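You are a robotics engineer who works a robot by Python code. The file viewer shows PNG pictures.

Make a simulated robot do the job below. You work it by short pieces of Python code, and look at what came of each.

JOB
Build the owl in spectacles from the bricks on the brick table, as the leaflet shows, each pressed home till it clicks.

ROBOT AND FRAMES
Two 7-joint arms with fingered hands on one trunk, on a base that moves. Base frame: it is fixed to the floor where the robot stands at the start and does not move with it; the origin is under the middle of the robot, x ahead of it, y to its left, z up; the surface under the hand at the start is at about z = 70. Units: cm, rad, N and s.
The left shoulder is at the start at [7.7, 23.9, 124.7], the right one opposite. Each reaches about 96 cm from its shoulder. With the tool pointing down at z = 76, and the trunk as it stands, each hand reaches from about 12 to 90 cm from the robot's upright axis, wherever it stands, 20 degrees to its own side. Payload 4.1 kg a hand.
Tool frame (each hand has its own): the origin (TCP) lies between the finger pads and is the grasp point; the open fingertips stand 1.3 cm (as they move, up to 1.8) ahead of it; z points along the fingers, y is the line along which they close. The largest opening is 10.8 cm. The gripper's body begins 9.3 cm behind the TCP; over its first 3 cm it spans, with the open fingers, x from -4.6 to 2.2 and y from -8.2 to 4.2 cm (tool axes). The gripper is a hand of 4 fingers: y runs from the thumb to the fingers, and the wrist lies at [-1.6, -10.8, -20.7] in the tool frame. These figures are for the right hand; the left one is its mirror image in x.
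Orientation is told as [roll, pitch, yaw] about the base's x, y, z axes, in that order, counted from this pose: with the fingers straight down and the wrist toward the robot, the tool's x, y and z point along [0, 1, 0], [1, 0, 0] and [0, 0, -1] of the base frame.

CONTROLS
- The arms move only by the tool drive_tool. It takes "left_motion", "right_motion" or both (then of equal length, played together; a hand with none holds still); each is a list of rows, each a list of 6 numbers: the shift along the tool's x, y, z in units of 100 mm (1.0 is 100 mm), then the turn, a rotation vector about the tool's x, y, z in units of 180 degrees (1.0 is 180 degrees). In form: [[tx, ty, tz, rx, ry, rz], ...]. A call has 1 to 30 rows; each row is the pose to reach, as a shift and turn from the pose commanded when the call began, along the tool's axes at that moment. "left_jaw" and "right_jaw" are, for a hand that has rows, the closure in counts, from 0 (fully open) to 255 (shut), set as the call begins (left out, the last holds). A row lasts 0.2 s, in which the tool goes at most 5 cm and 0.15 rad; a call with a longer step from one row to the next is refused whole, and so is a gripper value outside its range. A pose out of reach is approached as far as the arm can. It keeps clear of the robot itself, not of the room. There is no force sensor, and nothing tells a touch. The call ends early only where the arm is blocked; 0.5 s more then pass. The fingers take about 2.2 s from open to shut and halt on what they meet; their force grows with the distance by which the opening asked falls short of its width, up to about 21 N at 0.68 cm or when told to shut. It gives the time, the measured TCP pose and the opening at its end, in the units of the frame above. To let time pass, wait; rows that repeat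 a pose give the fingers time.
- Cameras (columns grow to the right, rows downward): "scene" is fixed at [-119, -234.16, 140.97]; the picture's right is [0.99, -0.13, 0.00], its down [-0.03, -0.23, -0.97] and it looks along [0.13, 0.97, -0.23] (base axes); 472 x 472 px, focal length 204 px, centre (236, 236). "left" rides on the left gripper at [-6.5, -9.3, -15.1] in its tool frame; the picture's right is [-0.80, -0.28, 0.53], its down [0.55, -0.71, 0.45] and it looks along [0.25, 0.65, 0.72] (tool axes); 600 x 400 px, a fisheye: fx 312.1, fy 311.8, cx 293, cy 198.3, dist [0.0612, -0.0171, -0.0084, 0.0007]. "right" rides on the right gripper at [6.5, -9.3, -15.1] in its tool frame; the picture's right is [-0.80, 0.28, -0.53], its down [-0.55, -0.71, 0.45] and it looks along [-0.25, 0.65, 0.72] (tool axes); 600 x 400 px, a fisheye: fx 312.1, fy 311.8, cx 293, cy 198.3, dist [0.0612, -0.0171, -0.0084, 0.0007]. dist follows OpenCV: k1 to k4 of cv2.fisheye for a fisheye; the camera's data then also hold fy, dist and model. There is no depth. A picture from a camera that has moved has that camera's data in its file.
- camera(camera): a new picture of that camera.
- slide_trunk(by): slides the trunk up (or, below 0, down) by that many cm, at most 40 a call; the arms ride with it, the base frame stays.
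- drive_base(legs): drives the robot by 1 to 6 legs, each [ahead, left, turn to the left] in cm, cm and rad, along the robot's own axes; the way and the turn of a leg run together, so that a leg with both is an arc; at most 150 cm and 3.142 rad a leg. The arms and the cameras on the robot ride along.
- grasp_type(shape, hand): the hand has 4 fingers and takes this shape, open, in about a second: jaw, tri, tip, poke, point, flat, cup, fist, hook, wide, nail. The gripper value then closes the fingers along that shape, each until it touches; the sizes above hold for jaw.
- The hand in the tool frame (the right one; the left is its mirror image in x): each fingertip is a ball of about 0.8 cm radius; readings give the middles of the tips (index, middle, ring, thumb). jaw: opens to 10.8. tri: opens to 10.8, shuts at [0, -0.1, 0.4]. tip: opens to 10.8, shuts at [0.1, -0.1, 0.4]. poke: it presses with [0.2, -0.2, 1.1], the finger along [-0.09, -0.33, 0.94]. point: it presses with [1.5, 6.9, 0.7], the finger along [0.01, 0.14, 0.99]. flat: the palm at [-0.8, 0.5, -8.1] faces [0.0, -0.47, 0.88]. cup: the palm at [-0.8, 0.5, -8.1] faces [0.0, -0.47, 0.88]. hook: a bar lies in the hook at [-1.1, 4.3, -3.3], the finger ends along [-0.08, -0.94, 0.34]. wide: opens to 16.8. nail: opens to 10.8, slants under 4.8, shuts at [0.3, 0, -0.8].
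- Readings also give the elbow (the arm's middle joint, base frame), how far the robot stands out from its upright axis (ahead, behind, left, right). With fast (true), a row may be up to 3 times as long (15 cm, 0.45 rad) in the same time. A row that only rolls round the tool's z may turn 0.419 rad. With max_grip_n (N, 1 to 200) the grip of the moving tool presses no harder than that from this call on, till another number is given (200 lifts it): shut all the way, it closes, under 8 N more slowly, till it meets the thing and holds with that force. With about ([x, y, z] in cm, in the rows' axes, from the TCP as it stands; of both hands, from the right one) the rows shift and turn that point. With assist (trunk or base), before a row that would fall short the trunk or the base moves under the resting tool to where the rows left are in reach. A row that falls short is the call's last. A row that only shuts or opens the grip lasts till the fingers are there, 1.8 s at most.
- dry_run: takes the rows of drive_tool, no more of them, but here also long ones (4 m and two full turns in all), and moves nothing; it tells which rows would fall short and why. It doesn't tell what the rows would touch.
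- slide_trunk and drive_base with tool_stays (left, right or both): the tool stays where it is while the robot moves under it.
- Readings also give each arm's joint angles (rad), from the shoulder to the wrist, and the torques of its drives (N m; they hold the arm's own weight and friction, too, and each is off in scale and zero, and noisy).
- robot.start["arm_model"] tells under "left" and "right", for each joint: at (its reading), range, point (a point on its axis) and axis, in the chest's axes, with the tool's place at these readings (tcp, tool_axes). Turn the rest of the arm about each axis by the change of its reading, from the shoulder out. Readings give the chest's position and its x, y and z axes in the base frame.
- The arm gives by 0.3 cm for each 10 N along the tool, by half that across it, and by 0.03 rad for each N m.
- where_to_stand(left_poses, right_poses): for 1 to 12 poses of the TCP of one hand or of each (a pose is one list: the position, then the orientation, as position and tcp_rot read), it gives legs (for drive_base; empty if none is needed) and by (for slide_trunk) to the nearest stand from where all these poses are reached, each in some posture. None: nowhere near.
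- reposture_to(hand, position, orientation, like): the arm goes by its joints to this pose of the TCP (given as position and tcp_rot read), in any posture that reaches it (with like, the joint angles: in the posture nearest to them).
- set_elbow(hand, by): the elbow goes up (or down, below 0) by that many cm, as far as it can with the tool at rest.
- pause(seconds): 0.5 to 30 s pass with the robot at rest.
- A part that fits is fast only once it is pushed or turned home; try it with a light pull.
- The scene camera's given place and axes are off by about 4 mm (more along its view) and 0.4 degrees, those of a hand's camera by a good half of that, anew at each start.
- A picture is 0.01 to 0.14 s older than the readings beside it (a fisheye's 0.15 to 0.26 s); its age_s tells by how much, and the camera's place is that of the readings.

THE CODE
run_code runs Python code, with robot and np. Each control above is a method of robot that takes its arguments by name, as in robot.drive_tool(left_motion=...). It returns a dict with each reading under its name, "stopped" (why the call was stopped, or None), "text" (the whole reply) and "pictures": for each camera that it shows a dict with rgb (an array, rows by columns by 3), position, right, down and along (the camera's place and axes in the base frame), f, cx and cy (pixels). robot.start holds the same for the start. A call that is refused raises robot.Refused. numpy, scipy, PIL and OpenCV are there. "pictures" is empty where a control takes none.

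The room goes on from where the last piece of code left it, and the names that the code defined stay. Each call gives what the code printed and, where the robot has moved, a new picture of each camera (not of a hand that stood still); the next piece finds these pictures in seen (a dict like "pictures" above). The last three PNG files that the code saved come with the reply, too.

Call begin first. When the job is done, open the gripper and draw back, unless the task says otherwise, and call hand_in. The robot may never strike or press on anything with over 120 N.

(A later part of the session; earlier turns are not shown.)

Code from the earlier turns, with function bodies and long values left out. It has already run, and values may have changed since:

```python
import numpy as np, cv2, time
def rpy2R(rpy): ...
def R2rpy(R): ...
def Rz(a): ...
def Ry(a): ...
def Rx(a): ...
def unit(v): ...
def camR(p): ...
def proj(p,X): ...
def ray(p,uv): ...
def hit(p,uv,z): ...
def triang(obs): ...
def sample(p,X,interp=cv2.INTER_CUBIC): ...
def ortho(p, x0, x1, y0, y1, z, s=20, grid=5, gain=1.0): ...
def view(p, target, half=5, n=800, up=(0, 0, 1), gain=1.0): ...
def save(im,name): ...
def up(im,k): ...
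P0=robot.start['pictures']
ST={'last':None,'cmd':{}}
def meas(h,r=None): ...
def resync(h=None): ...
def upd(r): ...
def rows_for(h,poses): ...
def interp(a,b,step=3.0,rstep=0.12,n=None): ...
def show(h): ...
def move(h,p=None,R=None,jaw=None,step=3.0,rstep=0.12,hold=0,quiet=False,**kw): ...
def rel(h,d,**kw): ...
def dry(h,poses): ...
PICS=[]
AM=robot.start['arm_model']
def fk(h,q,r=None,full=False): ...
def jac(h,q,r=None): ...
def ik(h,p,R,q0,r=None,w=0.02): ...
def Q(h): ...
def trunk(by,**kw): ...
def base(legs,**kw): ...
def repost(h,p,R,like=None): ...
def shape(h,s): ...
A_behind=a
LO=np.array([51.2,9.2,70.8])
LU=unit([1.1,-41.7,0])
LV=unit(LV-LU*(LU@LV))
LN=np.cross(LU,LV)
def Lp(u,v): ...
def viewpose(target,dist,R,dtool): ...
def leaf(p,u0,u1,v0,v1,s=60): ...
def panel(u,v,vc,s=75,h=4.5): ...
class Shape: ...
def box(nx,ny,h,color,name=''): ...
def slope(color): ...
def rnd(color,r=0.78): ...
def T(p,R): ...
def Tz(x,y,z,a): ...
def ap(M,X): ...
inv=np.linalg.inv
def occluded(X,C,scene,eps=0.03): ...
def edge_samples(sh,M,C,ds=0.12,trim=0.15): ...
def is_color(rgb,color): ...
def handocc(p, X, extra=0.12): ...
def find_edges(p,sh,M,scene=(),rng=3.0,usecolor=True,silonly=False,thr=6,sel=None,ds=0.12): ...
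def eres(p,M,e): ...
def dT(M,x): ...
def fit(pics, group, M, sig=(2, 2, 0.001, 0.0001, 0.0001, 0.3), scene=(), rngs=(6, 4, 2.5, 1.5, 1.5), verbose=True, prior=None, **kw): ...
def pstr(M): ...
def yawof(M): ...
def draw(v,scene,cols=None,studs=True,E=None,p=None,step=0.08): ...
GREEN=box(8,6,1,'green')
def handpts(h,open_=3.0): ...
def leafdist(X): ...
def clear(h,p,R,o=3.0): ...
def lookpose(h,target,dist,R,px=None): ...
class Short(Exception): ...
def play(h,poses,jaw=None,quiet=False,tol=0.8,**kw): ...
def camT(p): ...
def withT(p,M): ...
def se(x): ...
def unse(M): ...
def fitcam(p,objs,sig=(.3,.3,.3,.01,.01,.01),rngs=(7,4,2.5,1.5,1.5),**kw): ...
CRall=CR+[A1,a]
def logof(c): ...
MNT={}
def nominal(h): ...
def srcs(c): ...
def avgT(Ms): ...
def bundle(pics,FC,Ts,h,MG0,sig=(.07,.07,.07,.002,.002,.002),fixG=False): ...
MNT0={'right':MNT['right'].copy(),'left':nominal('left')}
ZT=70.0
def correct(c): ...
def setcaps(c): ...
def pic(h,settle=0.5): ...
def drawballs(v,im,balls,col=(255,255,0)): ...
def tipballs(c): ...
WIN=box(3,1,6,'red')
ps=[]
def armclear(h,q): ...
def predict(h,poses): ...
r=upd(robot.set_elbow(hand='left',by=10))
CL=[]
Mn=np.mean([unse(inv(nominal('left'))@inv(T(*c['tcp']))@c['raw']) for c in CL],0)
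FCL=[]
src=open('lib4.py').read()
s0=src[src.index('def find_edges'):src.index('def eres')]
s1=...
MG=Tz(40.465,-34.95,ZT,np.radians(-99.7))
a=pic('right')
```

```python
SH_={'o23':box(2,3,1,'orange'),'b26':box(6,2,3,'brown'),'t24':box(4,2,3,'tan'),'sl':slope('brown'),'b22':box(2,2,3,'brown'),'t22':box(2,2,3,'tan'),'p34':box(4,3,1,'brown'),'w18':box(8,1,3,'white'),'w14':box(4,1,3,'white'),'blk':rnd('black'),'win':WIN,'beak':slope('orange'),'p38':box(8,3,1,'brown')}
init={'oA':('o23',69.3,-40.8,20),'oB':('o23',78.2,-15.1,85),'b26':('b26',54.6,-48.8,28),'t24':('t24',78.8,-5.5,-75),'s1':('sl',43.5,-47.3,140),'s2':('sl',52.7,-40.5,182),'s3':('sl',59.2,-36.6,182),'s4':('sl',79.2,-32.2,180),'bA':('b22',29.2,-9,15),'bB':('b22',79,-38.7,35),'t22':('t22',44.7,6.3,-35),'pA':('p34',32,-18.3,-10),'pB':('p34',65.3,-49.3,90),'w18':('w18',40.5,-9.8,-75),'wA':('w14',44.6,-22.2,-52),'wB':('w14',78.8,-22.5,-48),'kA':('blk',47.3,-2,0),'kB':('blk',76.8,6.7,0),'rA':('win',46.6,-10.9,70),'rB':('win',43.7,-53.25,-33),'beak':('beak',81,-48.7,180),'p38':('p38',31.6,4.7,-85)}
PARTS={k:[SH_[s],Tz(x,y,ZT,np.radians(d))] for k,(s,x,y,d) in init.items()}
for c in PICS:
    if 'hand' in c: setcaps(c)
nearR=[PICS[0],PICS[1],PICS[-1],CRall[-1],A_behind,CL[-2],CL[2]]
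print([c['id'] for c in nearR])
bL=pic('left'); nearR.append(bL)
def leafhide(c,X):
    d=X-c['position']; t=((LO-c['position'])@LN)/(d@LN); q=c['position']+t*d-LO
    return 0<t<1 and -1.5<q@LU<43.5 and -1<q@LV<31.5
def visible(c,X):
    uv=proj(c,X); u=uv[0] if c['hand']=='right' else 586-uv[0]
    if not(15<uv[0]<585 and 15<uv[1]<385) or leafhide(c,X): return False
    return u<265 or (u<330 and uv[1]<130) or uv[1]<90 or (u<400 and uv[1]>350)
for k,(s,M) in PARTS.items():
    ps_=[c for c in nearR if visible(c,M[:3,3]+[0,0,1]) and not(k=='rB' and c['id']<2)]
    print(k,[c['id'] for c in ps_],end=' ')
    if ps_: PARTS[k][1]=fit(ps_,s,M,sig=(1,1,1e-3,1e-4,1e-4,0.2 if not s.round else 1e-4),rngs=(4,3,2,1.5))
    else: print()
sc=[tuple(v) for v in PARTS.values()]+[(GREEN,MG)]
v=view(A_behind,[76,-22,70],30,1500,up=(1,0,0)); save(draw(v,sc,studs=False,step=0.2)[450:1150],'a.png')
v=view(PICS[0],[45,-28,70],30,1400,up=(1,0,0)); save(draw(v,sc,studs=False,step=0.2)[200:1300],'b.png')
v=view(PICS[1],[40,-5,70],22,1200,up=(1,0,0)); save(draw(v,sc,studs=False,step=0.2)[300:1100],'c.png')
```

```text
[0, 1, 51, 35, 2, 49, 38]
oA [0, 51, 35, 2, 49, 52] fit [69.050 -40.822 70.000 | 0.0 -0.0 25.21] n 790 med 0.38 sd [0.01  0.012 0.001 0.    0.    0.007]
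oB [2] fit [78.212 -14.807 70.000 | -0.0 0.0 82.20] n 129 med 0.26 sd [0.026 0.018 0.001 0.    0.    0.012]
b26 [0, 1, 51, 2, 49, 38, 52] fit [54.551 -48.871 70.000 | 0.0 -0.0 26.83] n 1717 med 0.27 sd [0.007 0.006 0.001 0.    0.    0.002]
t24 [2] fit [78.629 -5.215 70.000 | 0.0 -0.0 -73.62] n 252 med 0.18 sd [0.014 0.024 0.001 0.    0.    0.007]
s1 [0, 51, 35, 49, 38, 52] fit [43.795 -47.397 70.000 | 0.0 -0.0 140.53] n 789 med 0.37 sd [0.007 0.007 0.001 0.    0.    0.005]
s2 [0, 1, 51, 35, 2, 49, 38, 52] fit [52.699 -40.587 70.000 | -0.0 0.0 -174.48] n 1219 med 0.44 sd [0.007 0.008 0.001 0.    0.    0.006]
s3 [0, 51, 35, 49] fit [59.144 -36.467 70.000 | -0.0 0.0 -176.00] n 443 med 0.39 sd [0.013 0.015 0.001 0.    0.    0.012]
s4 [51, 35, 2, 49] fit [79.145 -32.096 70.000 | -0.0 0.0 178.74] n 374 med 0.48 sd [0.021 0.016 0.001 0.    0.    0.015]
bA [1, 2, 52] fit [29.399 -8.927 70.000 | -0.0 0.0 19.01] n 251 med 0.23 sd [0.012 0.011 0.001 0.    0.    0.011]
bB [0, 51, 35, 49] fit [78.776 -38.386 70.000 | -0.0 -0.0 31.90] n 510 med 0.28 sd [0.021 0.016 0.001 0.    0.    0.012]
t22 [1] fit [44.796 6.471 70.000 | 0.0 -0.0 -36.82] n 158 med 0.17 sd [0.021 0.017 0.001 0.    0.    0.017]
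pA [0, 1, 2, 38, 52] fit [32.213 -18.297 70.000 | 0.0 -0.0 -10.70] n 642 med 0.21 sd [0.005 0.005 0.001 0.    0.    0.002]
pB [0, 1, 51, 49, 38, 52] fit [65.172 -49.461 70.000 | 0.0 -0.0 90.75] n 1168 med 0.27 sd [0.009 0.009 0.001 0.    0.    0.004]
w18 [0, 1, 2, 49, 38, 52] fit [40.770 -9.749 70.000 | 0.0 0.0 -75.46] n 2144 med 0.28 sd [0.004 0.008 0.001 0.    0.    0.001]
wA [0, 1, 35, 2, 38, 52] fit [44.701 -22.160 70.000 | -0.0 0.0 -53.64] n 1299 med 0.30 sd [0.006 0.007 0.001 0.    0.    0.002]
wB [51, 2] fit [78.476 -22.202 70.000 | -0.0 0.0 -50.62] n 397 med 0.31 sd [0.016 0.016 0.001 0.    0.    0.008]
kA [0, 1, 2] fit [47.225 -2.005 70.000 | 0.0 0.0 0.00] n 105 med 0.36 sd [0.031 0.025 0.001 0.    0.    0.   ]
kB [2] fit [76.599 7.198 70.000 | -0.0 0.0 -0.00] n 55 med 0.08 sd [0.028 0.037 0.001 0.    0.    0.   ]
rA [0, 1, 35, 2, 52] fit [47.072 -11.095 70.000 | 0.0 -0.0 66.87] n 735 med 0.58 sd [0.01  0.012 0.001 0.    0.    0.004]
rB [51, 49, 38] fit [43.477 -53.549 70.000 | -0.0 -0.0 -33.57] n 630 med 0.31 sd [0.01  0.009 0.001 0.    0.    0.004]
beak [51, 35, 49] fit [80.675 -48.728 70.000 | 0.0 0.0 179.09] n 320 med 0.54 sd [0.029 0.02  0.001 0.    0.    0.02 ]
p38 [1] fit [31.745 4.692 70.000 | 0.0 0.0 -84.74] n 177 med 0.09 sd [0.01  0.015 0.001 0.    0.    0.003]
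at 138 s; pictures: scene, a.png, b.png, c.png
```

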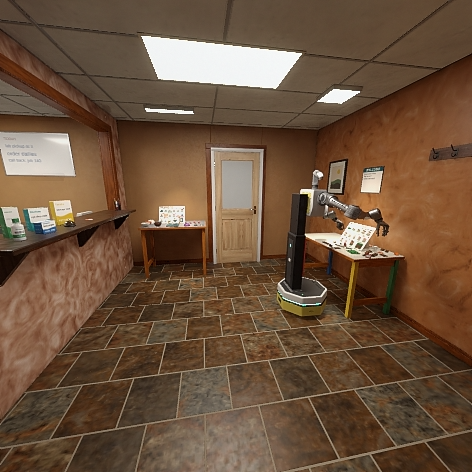

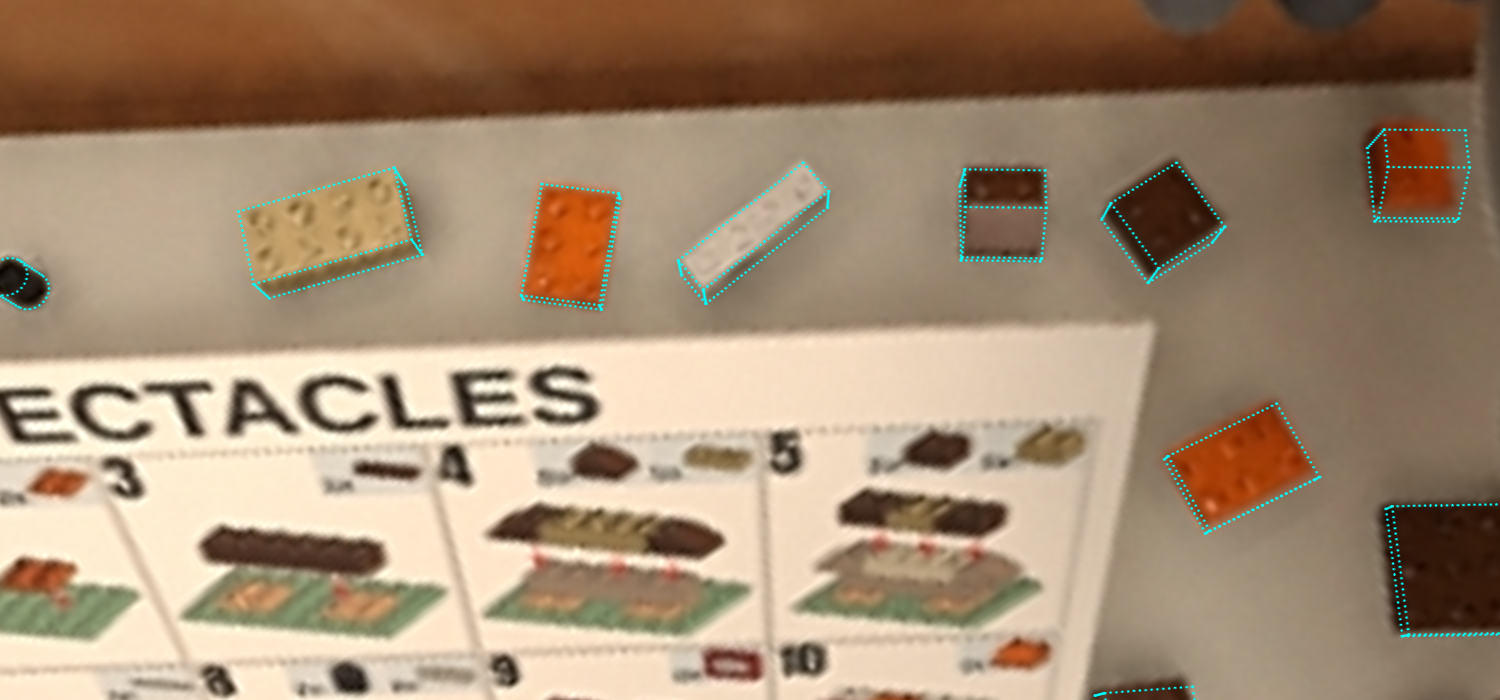

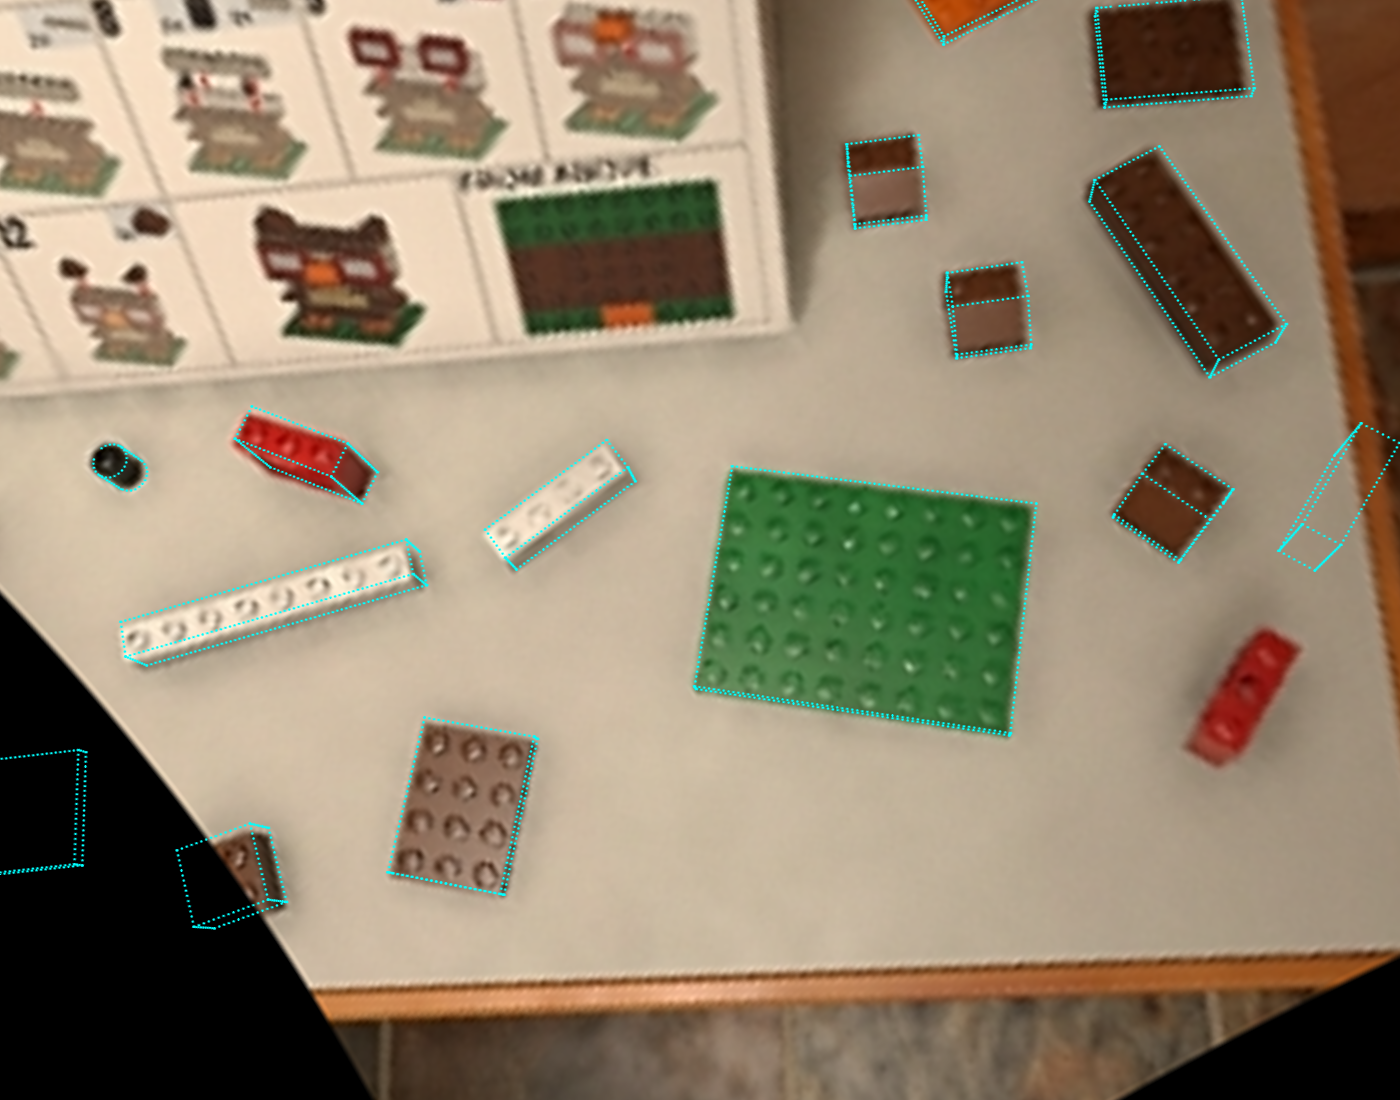

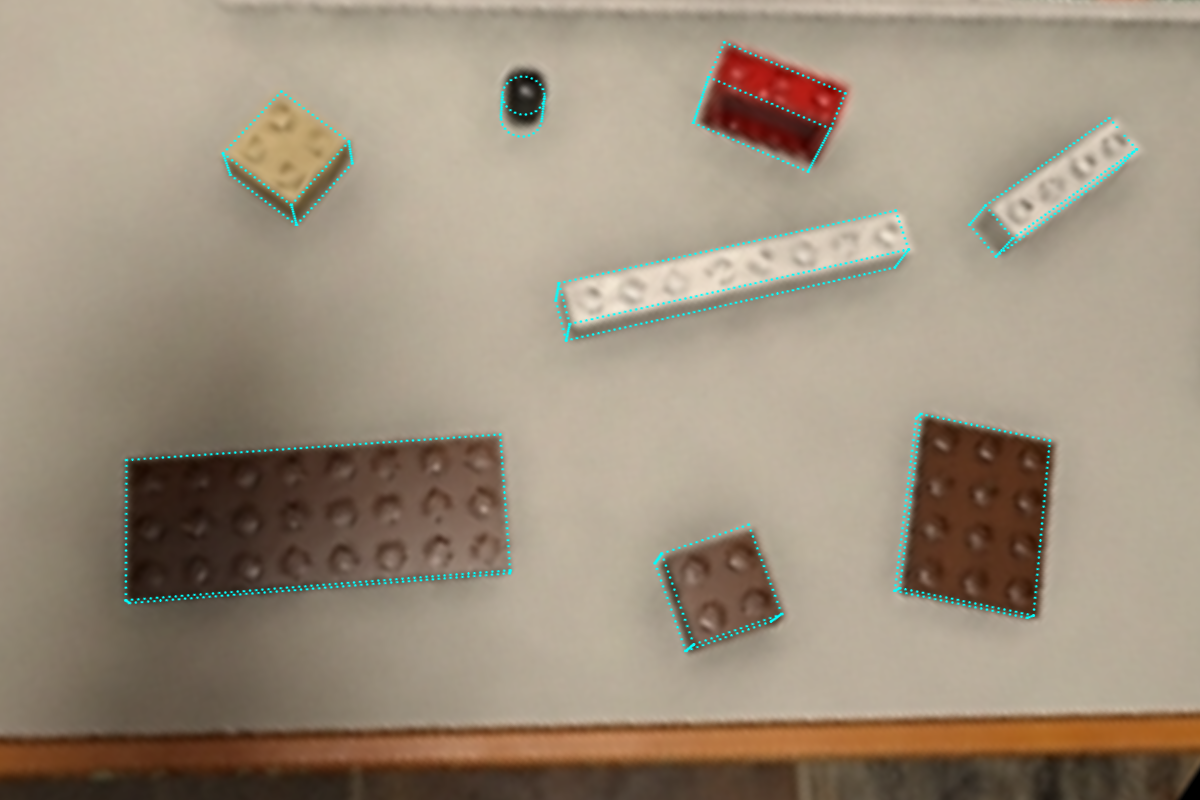

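```python
def cnt(w): return int(np.clip(round(255*(1-w/10.8)),0,255))
def wrap(a): return (a+np.pi)%(2*np.pi)-np.pi
def graspT(name,axis,hint,zg,off=(0,0),sym=np.pi):
    s,M=PARTS[name]; a=yawof(M)+(np.pi/2 if axis=='y' else 0)
    a=a+sym*np.round((hint-a)/sym)
    return T(ap(M,[off[0],off[1],zg]),rpy2R([0,0,a]))
def goT(h,M,dz=0,**kw): return move(h,M[:3,3]+[0,0,dz],M[:3,:3],**kw)
def others(name): return [tuple(v) for k,v in PARTS.items() if k!=name]
def refit(name,c,sig=(1,1,1e-3,1e-4,1e-4,0.2),rngs=(7,5,3,2,1.5),**kw):
    s,M=PARTS[name]
    if s.round: sig=tuple(sig[:5])+(1e-4,)
    PARTS[name][1]=fit(c,s,M,sig=sig,rngs=rngs,scene=others(name),**kw); return PARTS[name][1]
def overlay(c,scene,target,half=5,n=700,gain=1.4,balls=True,E=None,studs=True,upv=(0,0,1)):
    v=view(c,target,half,n,up=upv,gain=gain); im=draw(v,scene,E=E,p=c,studs=studs)
    if balls: drawballs(v,im,[b for b,t in zip(tipballs(c),c['tips']) if t[2]>-4])
    return im
shape('right','tip')
g=graspT('rB','x',-0.5,3.3)
move('right',[41,-53,92],g[:3,:3],jaw=cnt(6.5))
goT('right',g,5)
a=pic('right'); print(a['tips'],Q('right'))
refit('rB',a)
save(overlay(a,[PARTS['rB']],PARTS['rB'][1][:3,3]+[0,0,4],7,900,E=fit.E),'a.png')
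```

```text
{"right joints allow a turn about the tool's z of": [0.349, -4.887]}
right t=141 p [ 41.04 -52.94  91.84] rpy [0.003, 0.0, -0.584] err [ 0.04  0.06 -0.16] [ 0.003 -0.002  0.002] w 6.53
{"right joints allow a turn about the tool's z of": [1.92, -1.571]}
right t=142 p [ 43.47 -53.58  78.32] rpy [-0.003, 0.002, -0.584] err [-0.01 -0.03  0.02] [-0.001  0.003  0.002] w 6.53
[[ 0.09  4.04  0.41]
 [-0.92 -0.44 -5.08]
 [-2.68 -0.83 -5.94]
 [-0.35 -4.03  0.28]] [ 0.194  0.709 -0.773  1.88  -0.014 -1.421  1.501]
fit [43.607 -53.515 70.000 | -0.0 0.0 -32.22] n 228 med 0.12 sd [0.007 0.008 0.001 0.    0.    0.004]
at 143 s; pictures: scene, right, a.png
```

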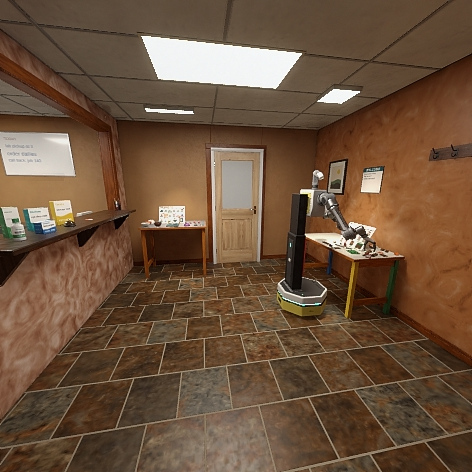

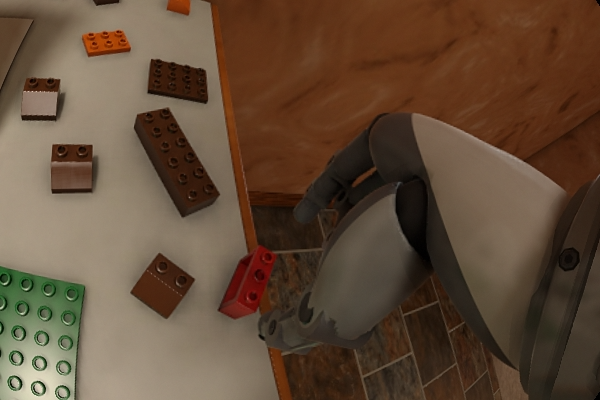

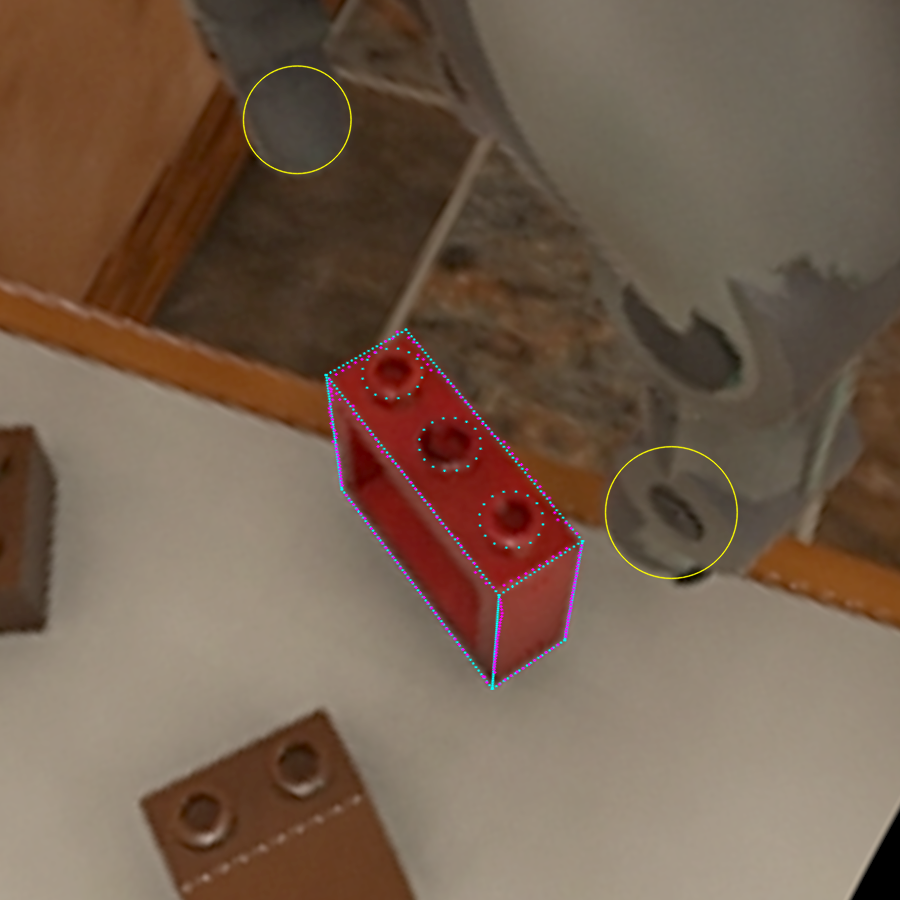

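```python
def cmdT(h): return T(*ST['cmd'][h])
def viaPic(h,c,Td):
    # commanded pose that brings the tool, as seen in picture c, to Td
    return Td@inv(c['T'])@c['cmd']
def grip(h,jaw,force=None,n=1,**kw):
    if force is not None: kw['max_grip_n']=force
    return play(h,[ST['cmd'][h]]*n,jaw=jaw,quiet=True,**kw)
def tipsinfo(h): r=ST['last']; print('w',r[h+'_width'],r[h+'_fingertips'])
g=graspT('rB','x',-0.5,3.2)@T([0.09,0,0],np.eye(3)); g[:3,:3]=Rz(-0.056)@g[:3,:3]
goT('right',viaPic('right',a,g),step=1.2)
grip('right',255,force=5,n=2); tipsinfo('right')
grip('right',255,force=12,n=2); tipsinfo('right')
rel('right',[0,0,4],step=0.8); tipsinfo('right')
b=pic('right')
Mh=PARTS['rB'][1].copy(); Mh[2,3]+=4
Mh=fit(b,WIN,Mh,sig=(.3,.3,.3,.1,.1,.1)); print(pstr(inv(b['T'])@Mh))
save(overlay(b,[(WIN,Mh)],Mh[:3,3]+[0,0,2],5,900,E=fit.E),'a.png')
```

```text
{"right joints allow a turn about the tool's z of": [2.618, -6.283]}
right t=144 p [ 43.6  -53.32  73.15] rpy [-0.002, 0.002, -0.615] err [-0.05  0.15 -0.1 ] [0.    0.005 0.005] w 6.53
w 4.22 [[0.09, 2.61, 0.53], [-1.05, -0.36, -5.48], [-2.69, -0.72, -6.34], [-0.31, -3.2, 0.37]]
w 4.14 [[0.06, 2.62, 0.36], [-0.97, -0.29, -6.36], [-2.68, -0.47, -6.97], [-0.29, -3.17, 0.3]]
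{"right joints allow a turn about the tool's z of": [2.793, -1.571]}
right t=149 p [ 43.58 -53.44  77.26] rpy [0.0, 0.0, -0.615] err [-0.07  0.03  0.01] [0.001 0.002 0.005] w 4.13
w 4.13 [[0.06, 2.62, 0.36], [-1.0, -0.21, -6.3], [-2.7, -0.49, -7.13], [-0.29, -3.17, 0.3]]
fit [43.538 -53.552 73.686 | 0.1 4.9 -34.40] n 153 med 0.18 sd [0.04  0.059 0.086 0.007 0.01  0.004]
[-0.102 -0.021 3.479 | -179.9 -4.8 89.16]
at 149 s; pictures: scene, right, a.png
```

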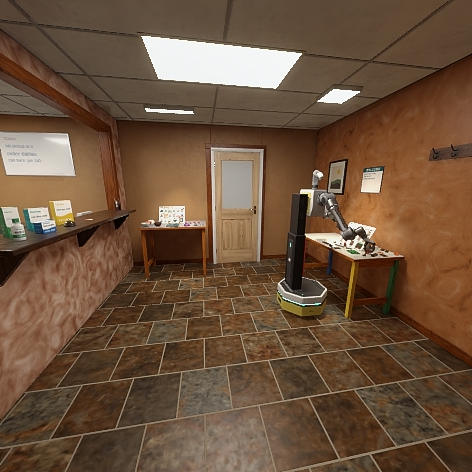

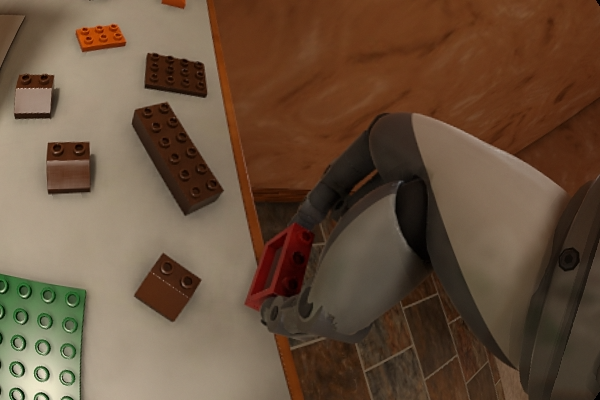

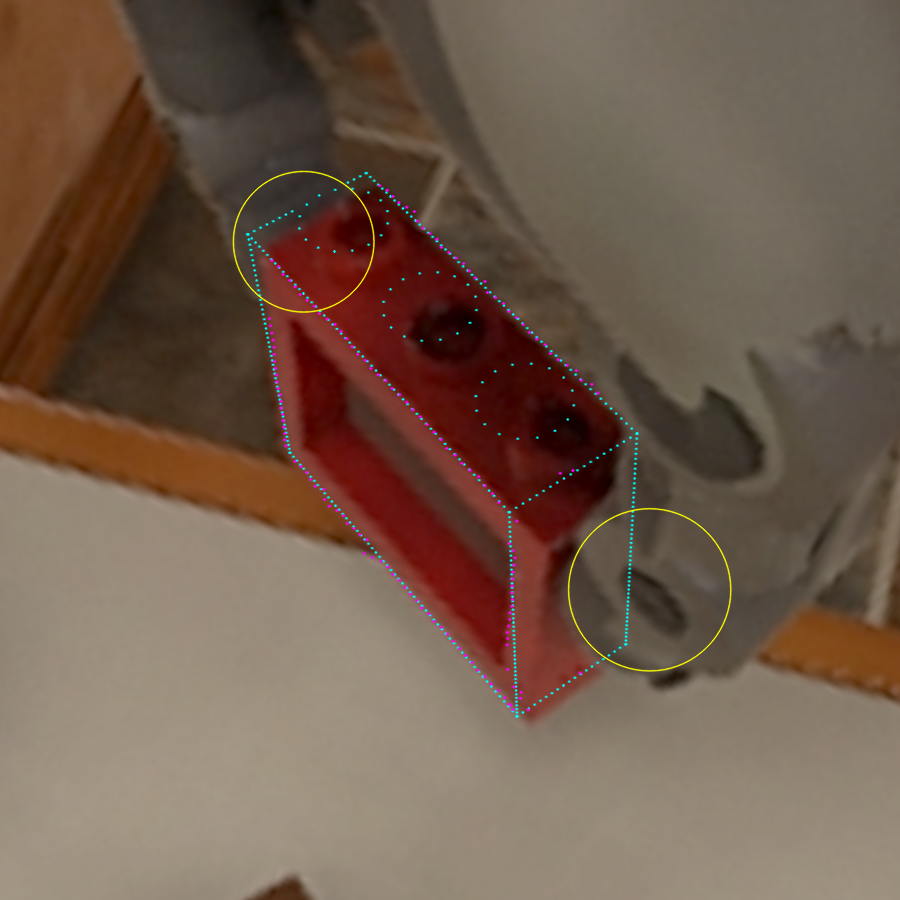

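```python
Mh=PARTS['rB'][1].copy(); Mh[2,3]+=4; Mh[:3,3]+=b['T'][:3,1]*-0.45
Mh=fit(b,WIN,Mh,sig=(.3,.3,.3,.1,.1,.1),rngs=(5,3,2,1.5,1.5)); print(pstr(inv(b['T'])@Mh)); Hw=inv(b['T'])@Mh
save(overlay(b,[(WIN,Mh)],Mh[:3,3]+[0,0,2],5,800,E=fit.E),'a.png')
move('right',[36,-45,82],[0,0,0.0])
RL=rpy2R([0,-0.9,-0.3]); pL=lookpose('left',[36,-45,81],22,RL,(500,200)); print(pL,clear('left',pL,RL),dry('left',[(pL,RL)]),predict('left',[(pL,RL)]))
```

```text
fit [43.471 -53.500 73.699 | 0.2 -0.2 -32.12] n 171 med 0.10 sd [0.018 0.03  0.054 0.005 0.006 0.003]
[-0.098 -0.107 3.466 | -179.8 0.3 86.88]
{"right joints allow a turn about the tool's z of": [1.571, -1.396]}
right t=151 p [ 35.94 -44.81  81.99] rpy [-0.002, 0.0, -0.002] err [-0.06  0.19 -0.01] [-0.002  0.    -0.002] w 4.15
[ 37.3235981  -32.12742909  85.20128605] (17.7, 81.3) every row is in reach
left fingertips at the last pose, as now bent (base frame): [[36.4, -32.7, 87.1], [32.6, -29.5, 88.4], [32.5, -27.8, 88.5], [36.0, -32.6, 88.8]] ([32.0, 84.6], array([ 1.12,  0.11, -2.33,  1.64, -0.47, -1.87,  2.42]), np.float64(0.0))
at 151 s; pictures: scene, right, a.png
```

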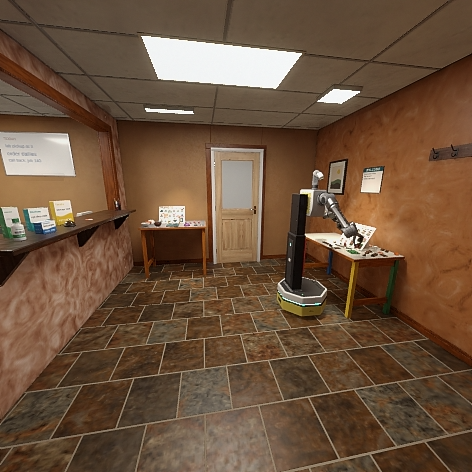

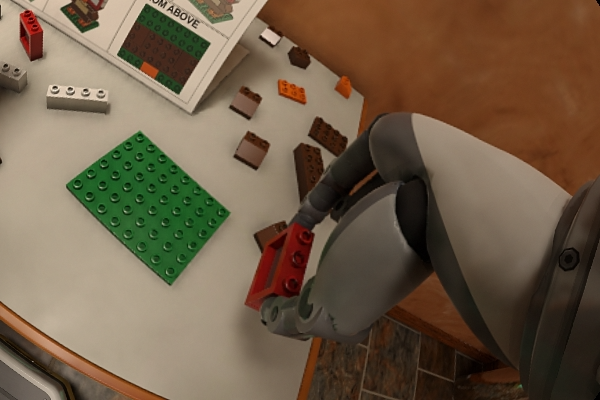

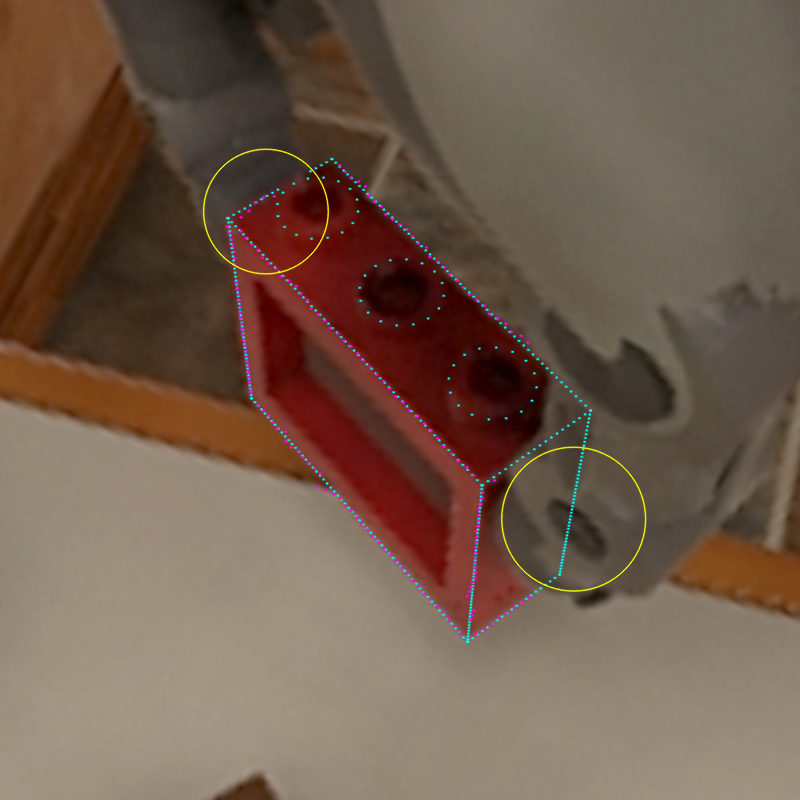

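```python
move('left',pL+[0,6,0],RL)
move('left',pL+[0,1,0],RL)
b=pic('right'); c=pic('left',0); print(c['position'])
Mh=b['T']@Hw
M1=fit(c,WIN,Mh,sig=(.3,.3,.3,.1,.1,.1),rngs=(7,5,3,2,1.5,1.5)); print(pstr(inv(b['T'])@M1))
M2=fit([b,c],WIN,Mh,sig=(.3,.3,.3,.1,.1,.1),rngs=(7,5,3,2,1.5,1.5)); print(pstr(inv(b['T'])@M2))
v=view(c,Mh[:3,3]+[0,0,4],6,900,gain=1.5); im=draw(v,[(WIN,M2)]); save(drawballs(v,im,tipballs(b)),'a.png')
```

```text
{"left joints allow a turn about the tool's z of": [3.316, -2.094]}
left t=153 p [ 37.46 -26.13  85.14] rpy [0.008, -0.898, -0.307] err [ 0.14 -0.   -0.06] [ 0.005  0.    -0.001] w 0.0
{"left joints allow a turn about the tool's z of": [2.967, -1.745]}
left t=154 p [ 37.31 -31.03  85.02] rpy [0.006, -0.898, -0.303] err [-0.01  0.1  -0.18] [0.004 0.001 0.002] w 0.0
[ 18.60483407 -31.98573459  87.20957986]
fit [35.429 -44.997 78.858 | 1.7 2.0 -1.50] n 159 med 0.17 sd [0.074 0.051 0.027 0.007 0.006 0.004]
[-0.037 -0.562 3.226 | -178.4 -1.9 91.31]
fit [35.707 -44.993 78.830 | -0.0 -0.2 2.93] n 323 med 0.15 sd [0.019 0.01  0.014 0.003 0.005 0.003]
[-0.032 -0.284 3.254 | 179.9 0.3 86.88]
at 154 s; pictures: scene, left, a.png
```

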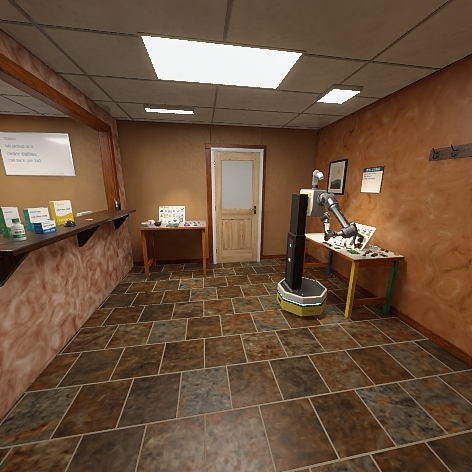

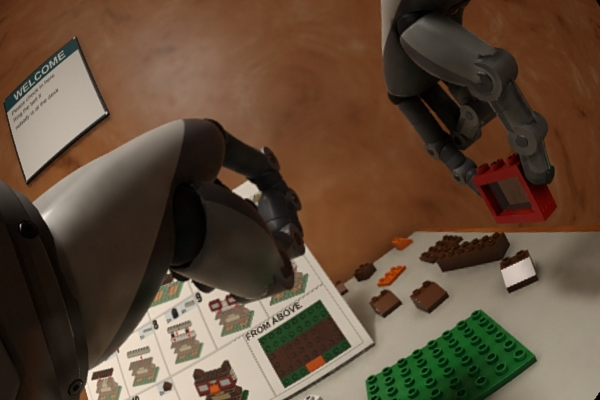

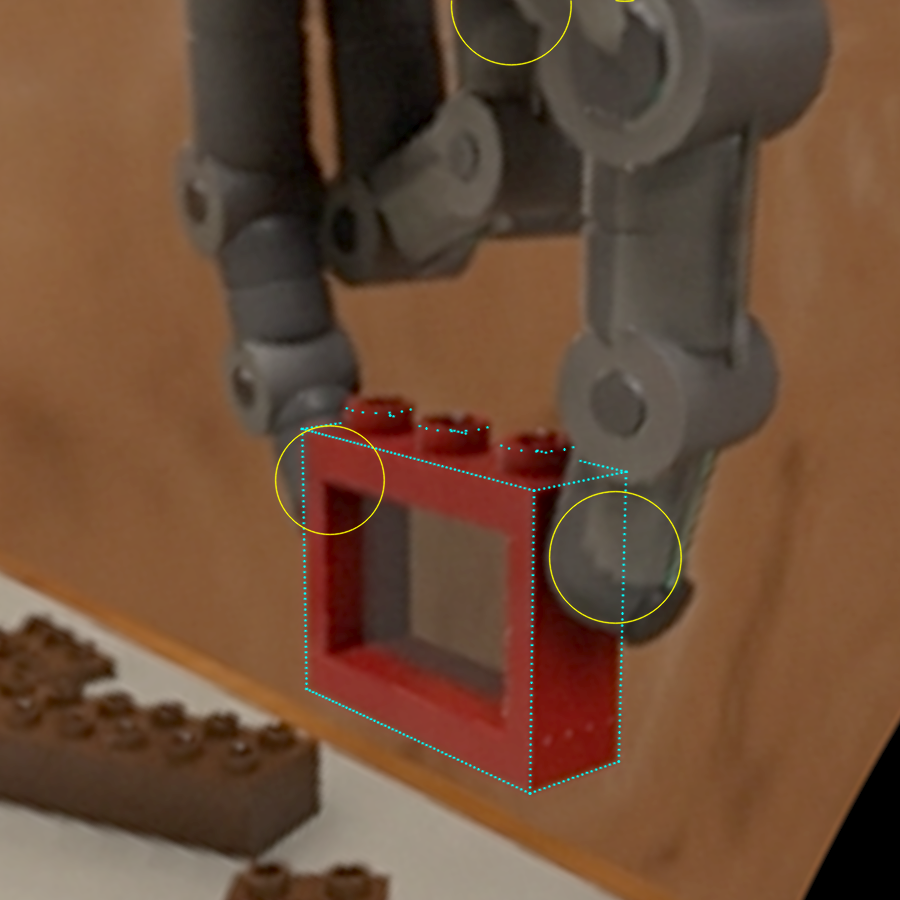

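```python
SH=0.45; SR=0.47
v=view(c,MG[:3,3]+[2,-3,0],5,900,gain=1.5); save(draw(v,[(GREEN,MG)]),'b.png')
Hw=inv(b['T'])@M2
move('left',[32,-14,88],RL,quiet=True)
move('right',[31,-49,76],quiet=True)
move('right',[31,-49,73.2],step=0.7)
grip('right',cnt(5.8),n=3); tipsinfo('right')
rel('right',[0,0,6],step=1.5,quiet=True)
a=pic('right'); PARTS['rB'][1]=Tz(30.72,-49.03,ZT,0.05); refit('rB',a)
save(overlay(a,[PARTS['rB']],PARTS['rB'][1][:3,3]+[0,0,2],5,600,E=fit.E),'a.png')
```

```text
{"right joints allow a turn about the tool's z of": [2.094, -5.934]}
right t=159 p [ 31.04 -49.03  73.19] rpy [0.0, 0.001, -0.004] err [ 0.04 -0.03 -0.01] [ 0.     0.001 -0.004] w 4.26
w 6.0 [[-0.02, 3.69, 0.51], [-1.01, -0.41, -5.17], [-2.68, -0.89, -6.03], [-0.38, -3.7, 0.37]]
fit [30.845 -48.945 70.000 | -0.0 -0.0 3.14] n 188 med 0.19 sd [0.01  0.005 0.001 0.    0.    0.004]
at 162 s; pictures: scene, right, left, b.png, a.png
```

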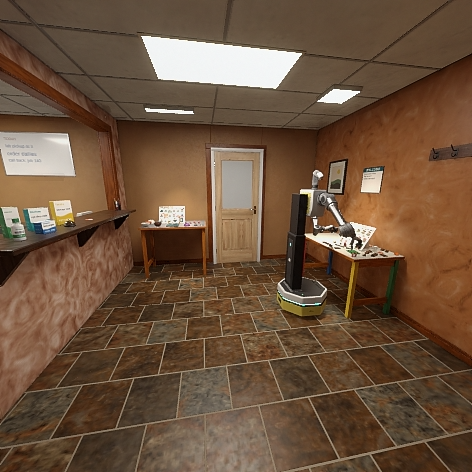

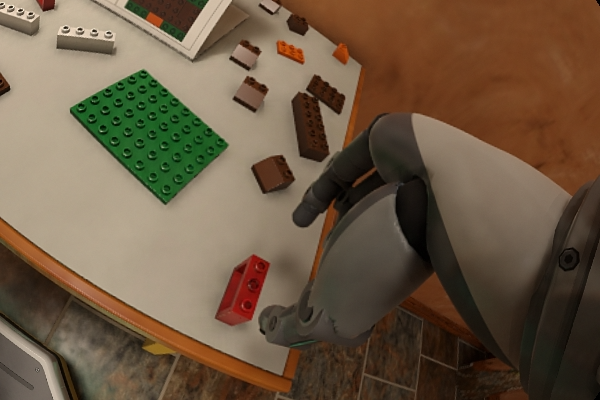

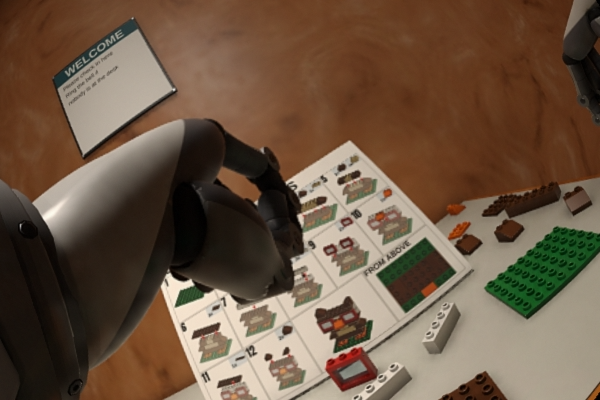

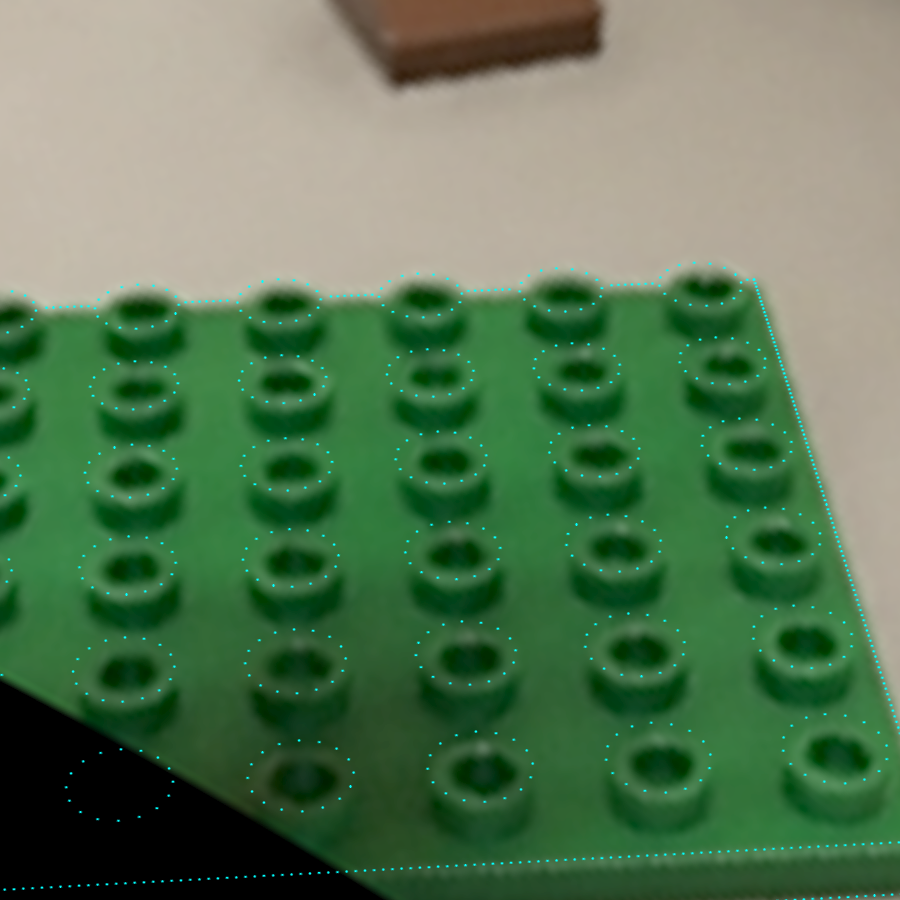

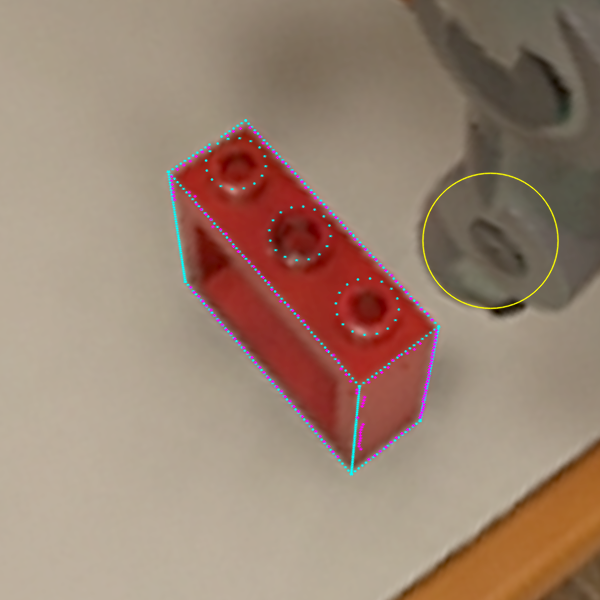

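```python
d=pic('left')
for u1,u2 in [((76,37.5),(133,17)),((108,115),(176.5,89)),((27,182),(83,157))]: print(triang([(c,u1),(d,u2)]))
def walld(X): return 86.2-0.024*X[:,1]-X[:,0]
def standd(X):
    # the strut behind the leaflet, as a slab from the foot's rear edge to the leaflet's back
    d=X-LO; u=d@LU; a=np.array([71.0,70.0]); b=np.array([63.0,92.0]); P=np.c_[X[:,0]+0.026*(X[:,1]+12),X[:,2]]
    t=np.clip((P-a)@(b-a)/((b-a)@(b-a)),0,1); dd=np.linalg.norm(P-a-t[:,None]*(b-a),axis=1)
    return np.hypot(dd,np.maximum(0,np.maximum(8-u,u-34)))
def obst(X): return np.minimum(np.minimum(leafdist(X),standd(X)),walld(X))
def handsph(h,o=2.5):
    S=[([0,o+.8,.4],1.0),([0,-o-.8,.3],1.1),([0,o+1.5,-3],2.0),([0,-o-1.5,-3],1.6),([-1,max(o+1,3.5),-7],3),([-2.5,2,-7],2.6),([-0.5,-4,-7],2.8),([-1.3,-1,-11],4),([-1.3,-5,-14],4),([-1.5,-8,-17],4.2),([-1.6,-10.8,-20.7],4.8),([6.5,-9.8,-16],3.2)]
    C=np.array([s[0] for s in S],float); 
    if h=='left': C[:,0]*=-1
    return C,np.array([s[1] for s in S])
def handclear(h,M,o=2.5):
    C,r=handsph(h,o); X=ap(M,C); return (np.minimum(leafdist(X),standd(X))-r).min().round(1),(walld(X)-r).min().round(1)
def chest(bx,by,hd,z): return {'chest axes':Rz(hd).T,'chest position':np.array([bx,by,z])+Rz(hd)@[0.7,0.2,0]}
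def armc(h,q,r=None):
    p,R,pts,ax=fk(h,q,r,True); X=np.vstack([np.linspace(pts[3],pts[5],10),np.linspace(pts[1],pts[3],6)]); return (obst(X)-5).min(),pts[3]
def margin(h,q): rg=np.array(AM[h]['range']); return np.minimum(q-rg[:,0],rg[:,1]-q).min()
def postures(h,M,r=None):
    out=[]; s=1
    for q0 in ([0.3,0.3,-0.5,1.5,0,-1,0.8],[0.5,0.9,-0.9,1.2,0.2,-0.6,1],[1.0,1.0,-1.6,1.2,0,-.5,1.5],[1.4,0.8,-2.1,1.2,0,-0.3,1.8],[1.0,1.4,-1.6,1.0,1.5,0.3,-0.5]):
        q,e=ik(h,M[:3,3],M[:3,:3],np.array(q0,float),r)
        if e<0.1: cc,el=armc(h,q,r); out.append((q.round(2),round(margin(h,q),2),round(cc,1),el.round(0)))
    return out
FAR={'beak':('right',graspT('beak','y',1.5,1.6,off=(-0.6,0))),'s4':('right',graspT('s4','y',1.5,1.6,off=(-0.6,0))),'bB':('right',graspT('bB','x',0.5,1.6)),'wB':('right',graspT('wB','y',0.7,1.6)),'oB':('right',graspT('oB','x',1.5,1.1)),'t24':('left',graspT('t24','x',-1.3,1.6)),'kB':('left',T(PARTS['kB'][1][:3,3]+[0,0,1.6],rpy2R([0,0,-1.1])))}
for k,(h,M) in FAR.items(): print(k,R2rpy(M[:3,:3]).round(2),handclear(h,M,4 if k=='t24' else 2.5),handclear(h,T(M[:3,3]+[0,0,12],M[:3,:3])))
for k in ['beak','s4','wB','oB']:
    for B in [(10,-15,0.4,125),(12,-10,0.3,118)]:
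        print(k,B)
        for o in postures('right',FAR[k][1],chest(*B)): print('   ',*o)
```

```text
(array([ 87.22889272,  -8.53128463, 167.07264275]), [array([-0.3, -0.8]), array([0.2, 0.8])])
(array([ 84.63459941,  -9.0492177 , 133.7020444 ]), [array([-0.5, -1.2]), array([0.4, 1.2])])
(array([ 86.37794105,  23.07705099, 135.61660923]), [array([-0.1, -0.1]), array([0.1, 0.1])])
beak [0.   0.   1.55] (np.float64(21.2), np.float64(0.1)) (np.float64(18.1), np.float64(0.1))
s4 [0.   0.   1.55] (np.float64(8.3), np.float64(1.3)) (np.float64(8.3), np.float64(1.3))
bB [0.   0.   0.56] (np.float64(4.1), np.float64(1.8)) (np.float64(3.0), np.float64(1.8))
wB [0.   0.   0.69] (np.float64(-1.4), np.float64(1.9)) (np.float64(-0.6), np.float64(1.9))
oB [0.   0.   1.43] (np.float64(1.8), np.float64(3.0)) (np.float64(1.2), np.float64(3.0))
t24 [ 0.    0.   -1.28] (np.float64(1.9), np.float64(2.2)) (np.float64(1.3), np.float64(2.2))
kB [ 0.   0.  -1.1] (np.float64(3.0), np.float64(3.7)) (np.float64(1.1), np.float64(3.7))
beak (10, -15, 0.4, 125)
    [ 0.36  0.75  0.18  0.9   1.27 -1.54 -1.63] 0.47 -0.1 [ 51. -51. 101.]
    [ 0.63  1.1  -1.58  0.6  -0.17  1.09  0.91] 0.56 -0.1 [ 55. -55. 111.]
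    [ 0.7   1.12 -1.8   0.65  0.03  1.06  0.84] 0.61 -0.1 [ 56. -55. 112.]
    [ 0.78  1.12 -2.01  0.7   0.21  1.04  0.77] 0.56 -0.1 [ 57. -54. 113.]
    [ 0.97  1.07 -2.52  0.81  0.67  1.05  0.58] 0.05 -0.1 [ 60. -52. 116.]
beak (12, -10, 0.3, 118)
    [ 0.39  0.79  0.18  1.06  1.3  -1.68 -1.54] 0.33 -0.1 [ 50. -51.  95.]
    [ 0.74  1.21 -1.57  0.75 -0.3   1.13  0.98] 0.72 -0.1 [ 54. -56. 109.]
    [ 0.85  1.23 -1.83  0.8  -0.09  1.09  0.9 ] 0.74 -0.1 [ 55. -55. 111.]
    [ 0.95  1.22 -2.06  0.84  0.09  1.06  0.82] 0.5 -0.1 [ 56. -55. 112.]
    [ 1.14  1.17 -2.52  0.93  0.47  1.06  0.63] 0.05 -0.1 [ 59. -52. 115.]
s4 (10, -15, 0.4, 125)
    [ 0.29  0.64 -0.05  1.32  1.24 -1.38 -1.21] 0.63 1.1 [ 48. -49.  97.]
    [ 0.79  1.12 -1.67  1.06 -0.26  0.67  1.15] 0.9 1.1 [ 58. -53. 114.]
    [ 0.85  1.12 -1.79  1.09 -0.12  0.64  1.07] 0.77 1.1 [ 58. -53. 115.]
    [ 0.91  1.12 -1.92  1.12  0.02  0.62  0.98] 0.65 1.1 [ 59. -52. 116.]
    [ 1.22  1.01 -2.52  1.28  0.79  0.63  0.49] 0.05 1.1 [ 63. -46. 121.]
s4 (12, -10, 0.3, 118)
    [ 0.32  0.68 -0.04  1.48  1.29 -1.52 -1.13] 0.49 1.1 [ 47. -48.  91.]
    [ 0.91  1.21 -1.68  1.2  -0.39  0.73  1.25] 0.88 1.1 [ 56. -54. 112.]
    [ 1.    1.22 -1.86  1.24 -0.22  0.69  1.15] 0.71 1.1 [ 57. -53. 114.]
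    [ 1.09  1.21 -2.01  1.27 -0.07  0.66  1.05] 0.55 1.1 [ 58. -52. 115.]
    [ 1.36  1.11 -2.52  1.39  0.53  0.63  0.64] 0.05 1.1 [ 62. -48. 120.]
wB (10, -15, 0.4, 125)
    [ 0.21  0.74 -0.57  1.67  0.53 -0.83  0.35] 0.84 -2.3 [ 45. -52.  97.]
    [ 0.46  1.01 -1.11  1.66  0.41 -0.57  0.89] 0.85 -1.5 [ 52. -55. 106.]
    [ 0.8   1.1  -1.68  1.59  0.04 -0.37  1.58] 0.89 -1.8 [ 58. -53. 114.]
    [ 0.95  1.09 -1.91  1.53 -0.23 -0.31  1.97] 0.66 -1.8 [ 60. -51. 117.]
    [ 0.38  0.96 -0.97  1.67  0.47 -0.63  0.75] 0.85 -1.6 [ 51. -55. 104.]
wB (12, -10, 0.3, 118)
    [ 0.24  0.8  -0.52  1.85  0.64 -0.99  0.29] 0.66 -2.3 [ 44. -52.  92.]
    [ 0.54  1.12 -1.13  1.85  0.54 -0.64  0.81] 0.66 -1.4 [ 52. -56. 104.]
    [ 0.99  1.2  -1.81  1.78  0.13 -0.38  1.51] 0.73 -1.8 [ 57. -53. 113.]
    [ 1.16  1.18 -2.05  1.72 -0.16 -0.3   1.91] 0.51 -1.9 [ 59. -51. 116.]
    [ 0.52  1.11 -1.08  1.85  0.56 -0.66  0.78] 0.66 -1.4 [ 51. -56. 103.]
oB (10, -15, 0.4, 125)
    [ 0.39  0.56 -0.4   1.45  1.08 -1.1  -0.75] 0.9 -3.7 [ 49. -44.  96.]
    [ 0.55  0.81 -0.87  1.47  1.33 -0.76 -0.59] 1.04 -1.6 [ 55. -48. 103.]
    [ 1.01  0.92 -1.9   1.24 -0.11  0.29  1.34] 0.67 1.5 [ 62. -45. 114.]
    [ 1.01  0.92 -1.91  1.24 -0.09  0.28  1.32] 0.66 1.6 [ 62. -45. 115.]
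    [ 1.3   0.83 -2.33  1.47  1.27  0.24  0.23] 0.24 3.5 [ 65. -38. 121.]
oB (12, -10, 0.3, 118)
    [ 0.4   0.61 -0.39  1.64  1.12 -1.25 -0.67] 0.76 -3.0 [ 49. -44.  90.]
    [ 0.6   0.9  -0.86  1.67  1.35 -0.86 -0.52] 0.85 -0.9 [ 54. -49.  99.]
    [ 1.18  1.01 -2.    1.43 -0.18  0.29  1.42] 0.56 1.5 [ 62. -45. 114.]
    [ 1.19  1.01 -2.02  1.43 -0.15  0.29  1.4 ] 0.55 1.5 [ 62. -45. 114.]
    [ 1.49  0.88 -2.43  1.66  1.24  0.24  0.25] 0.14 3.5 [ 65. -38. 121.]
at 163 s; pictures: scene
```

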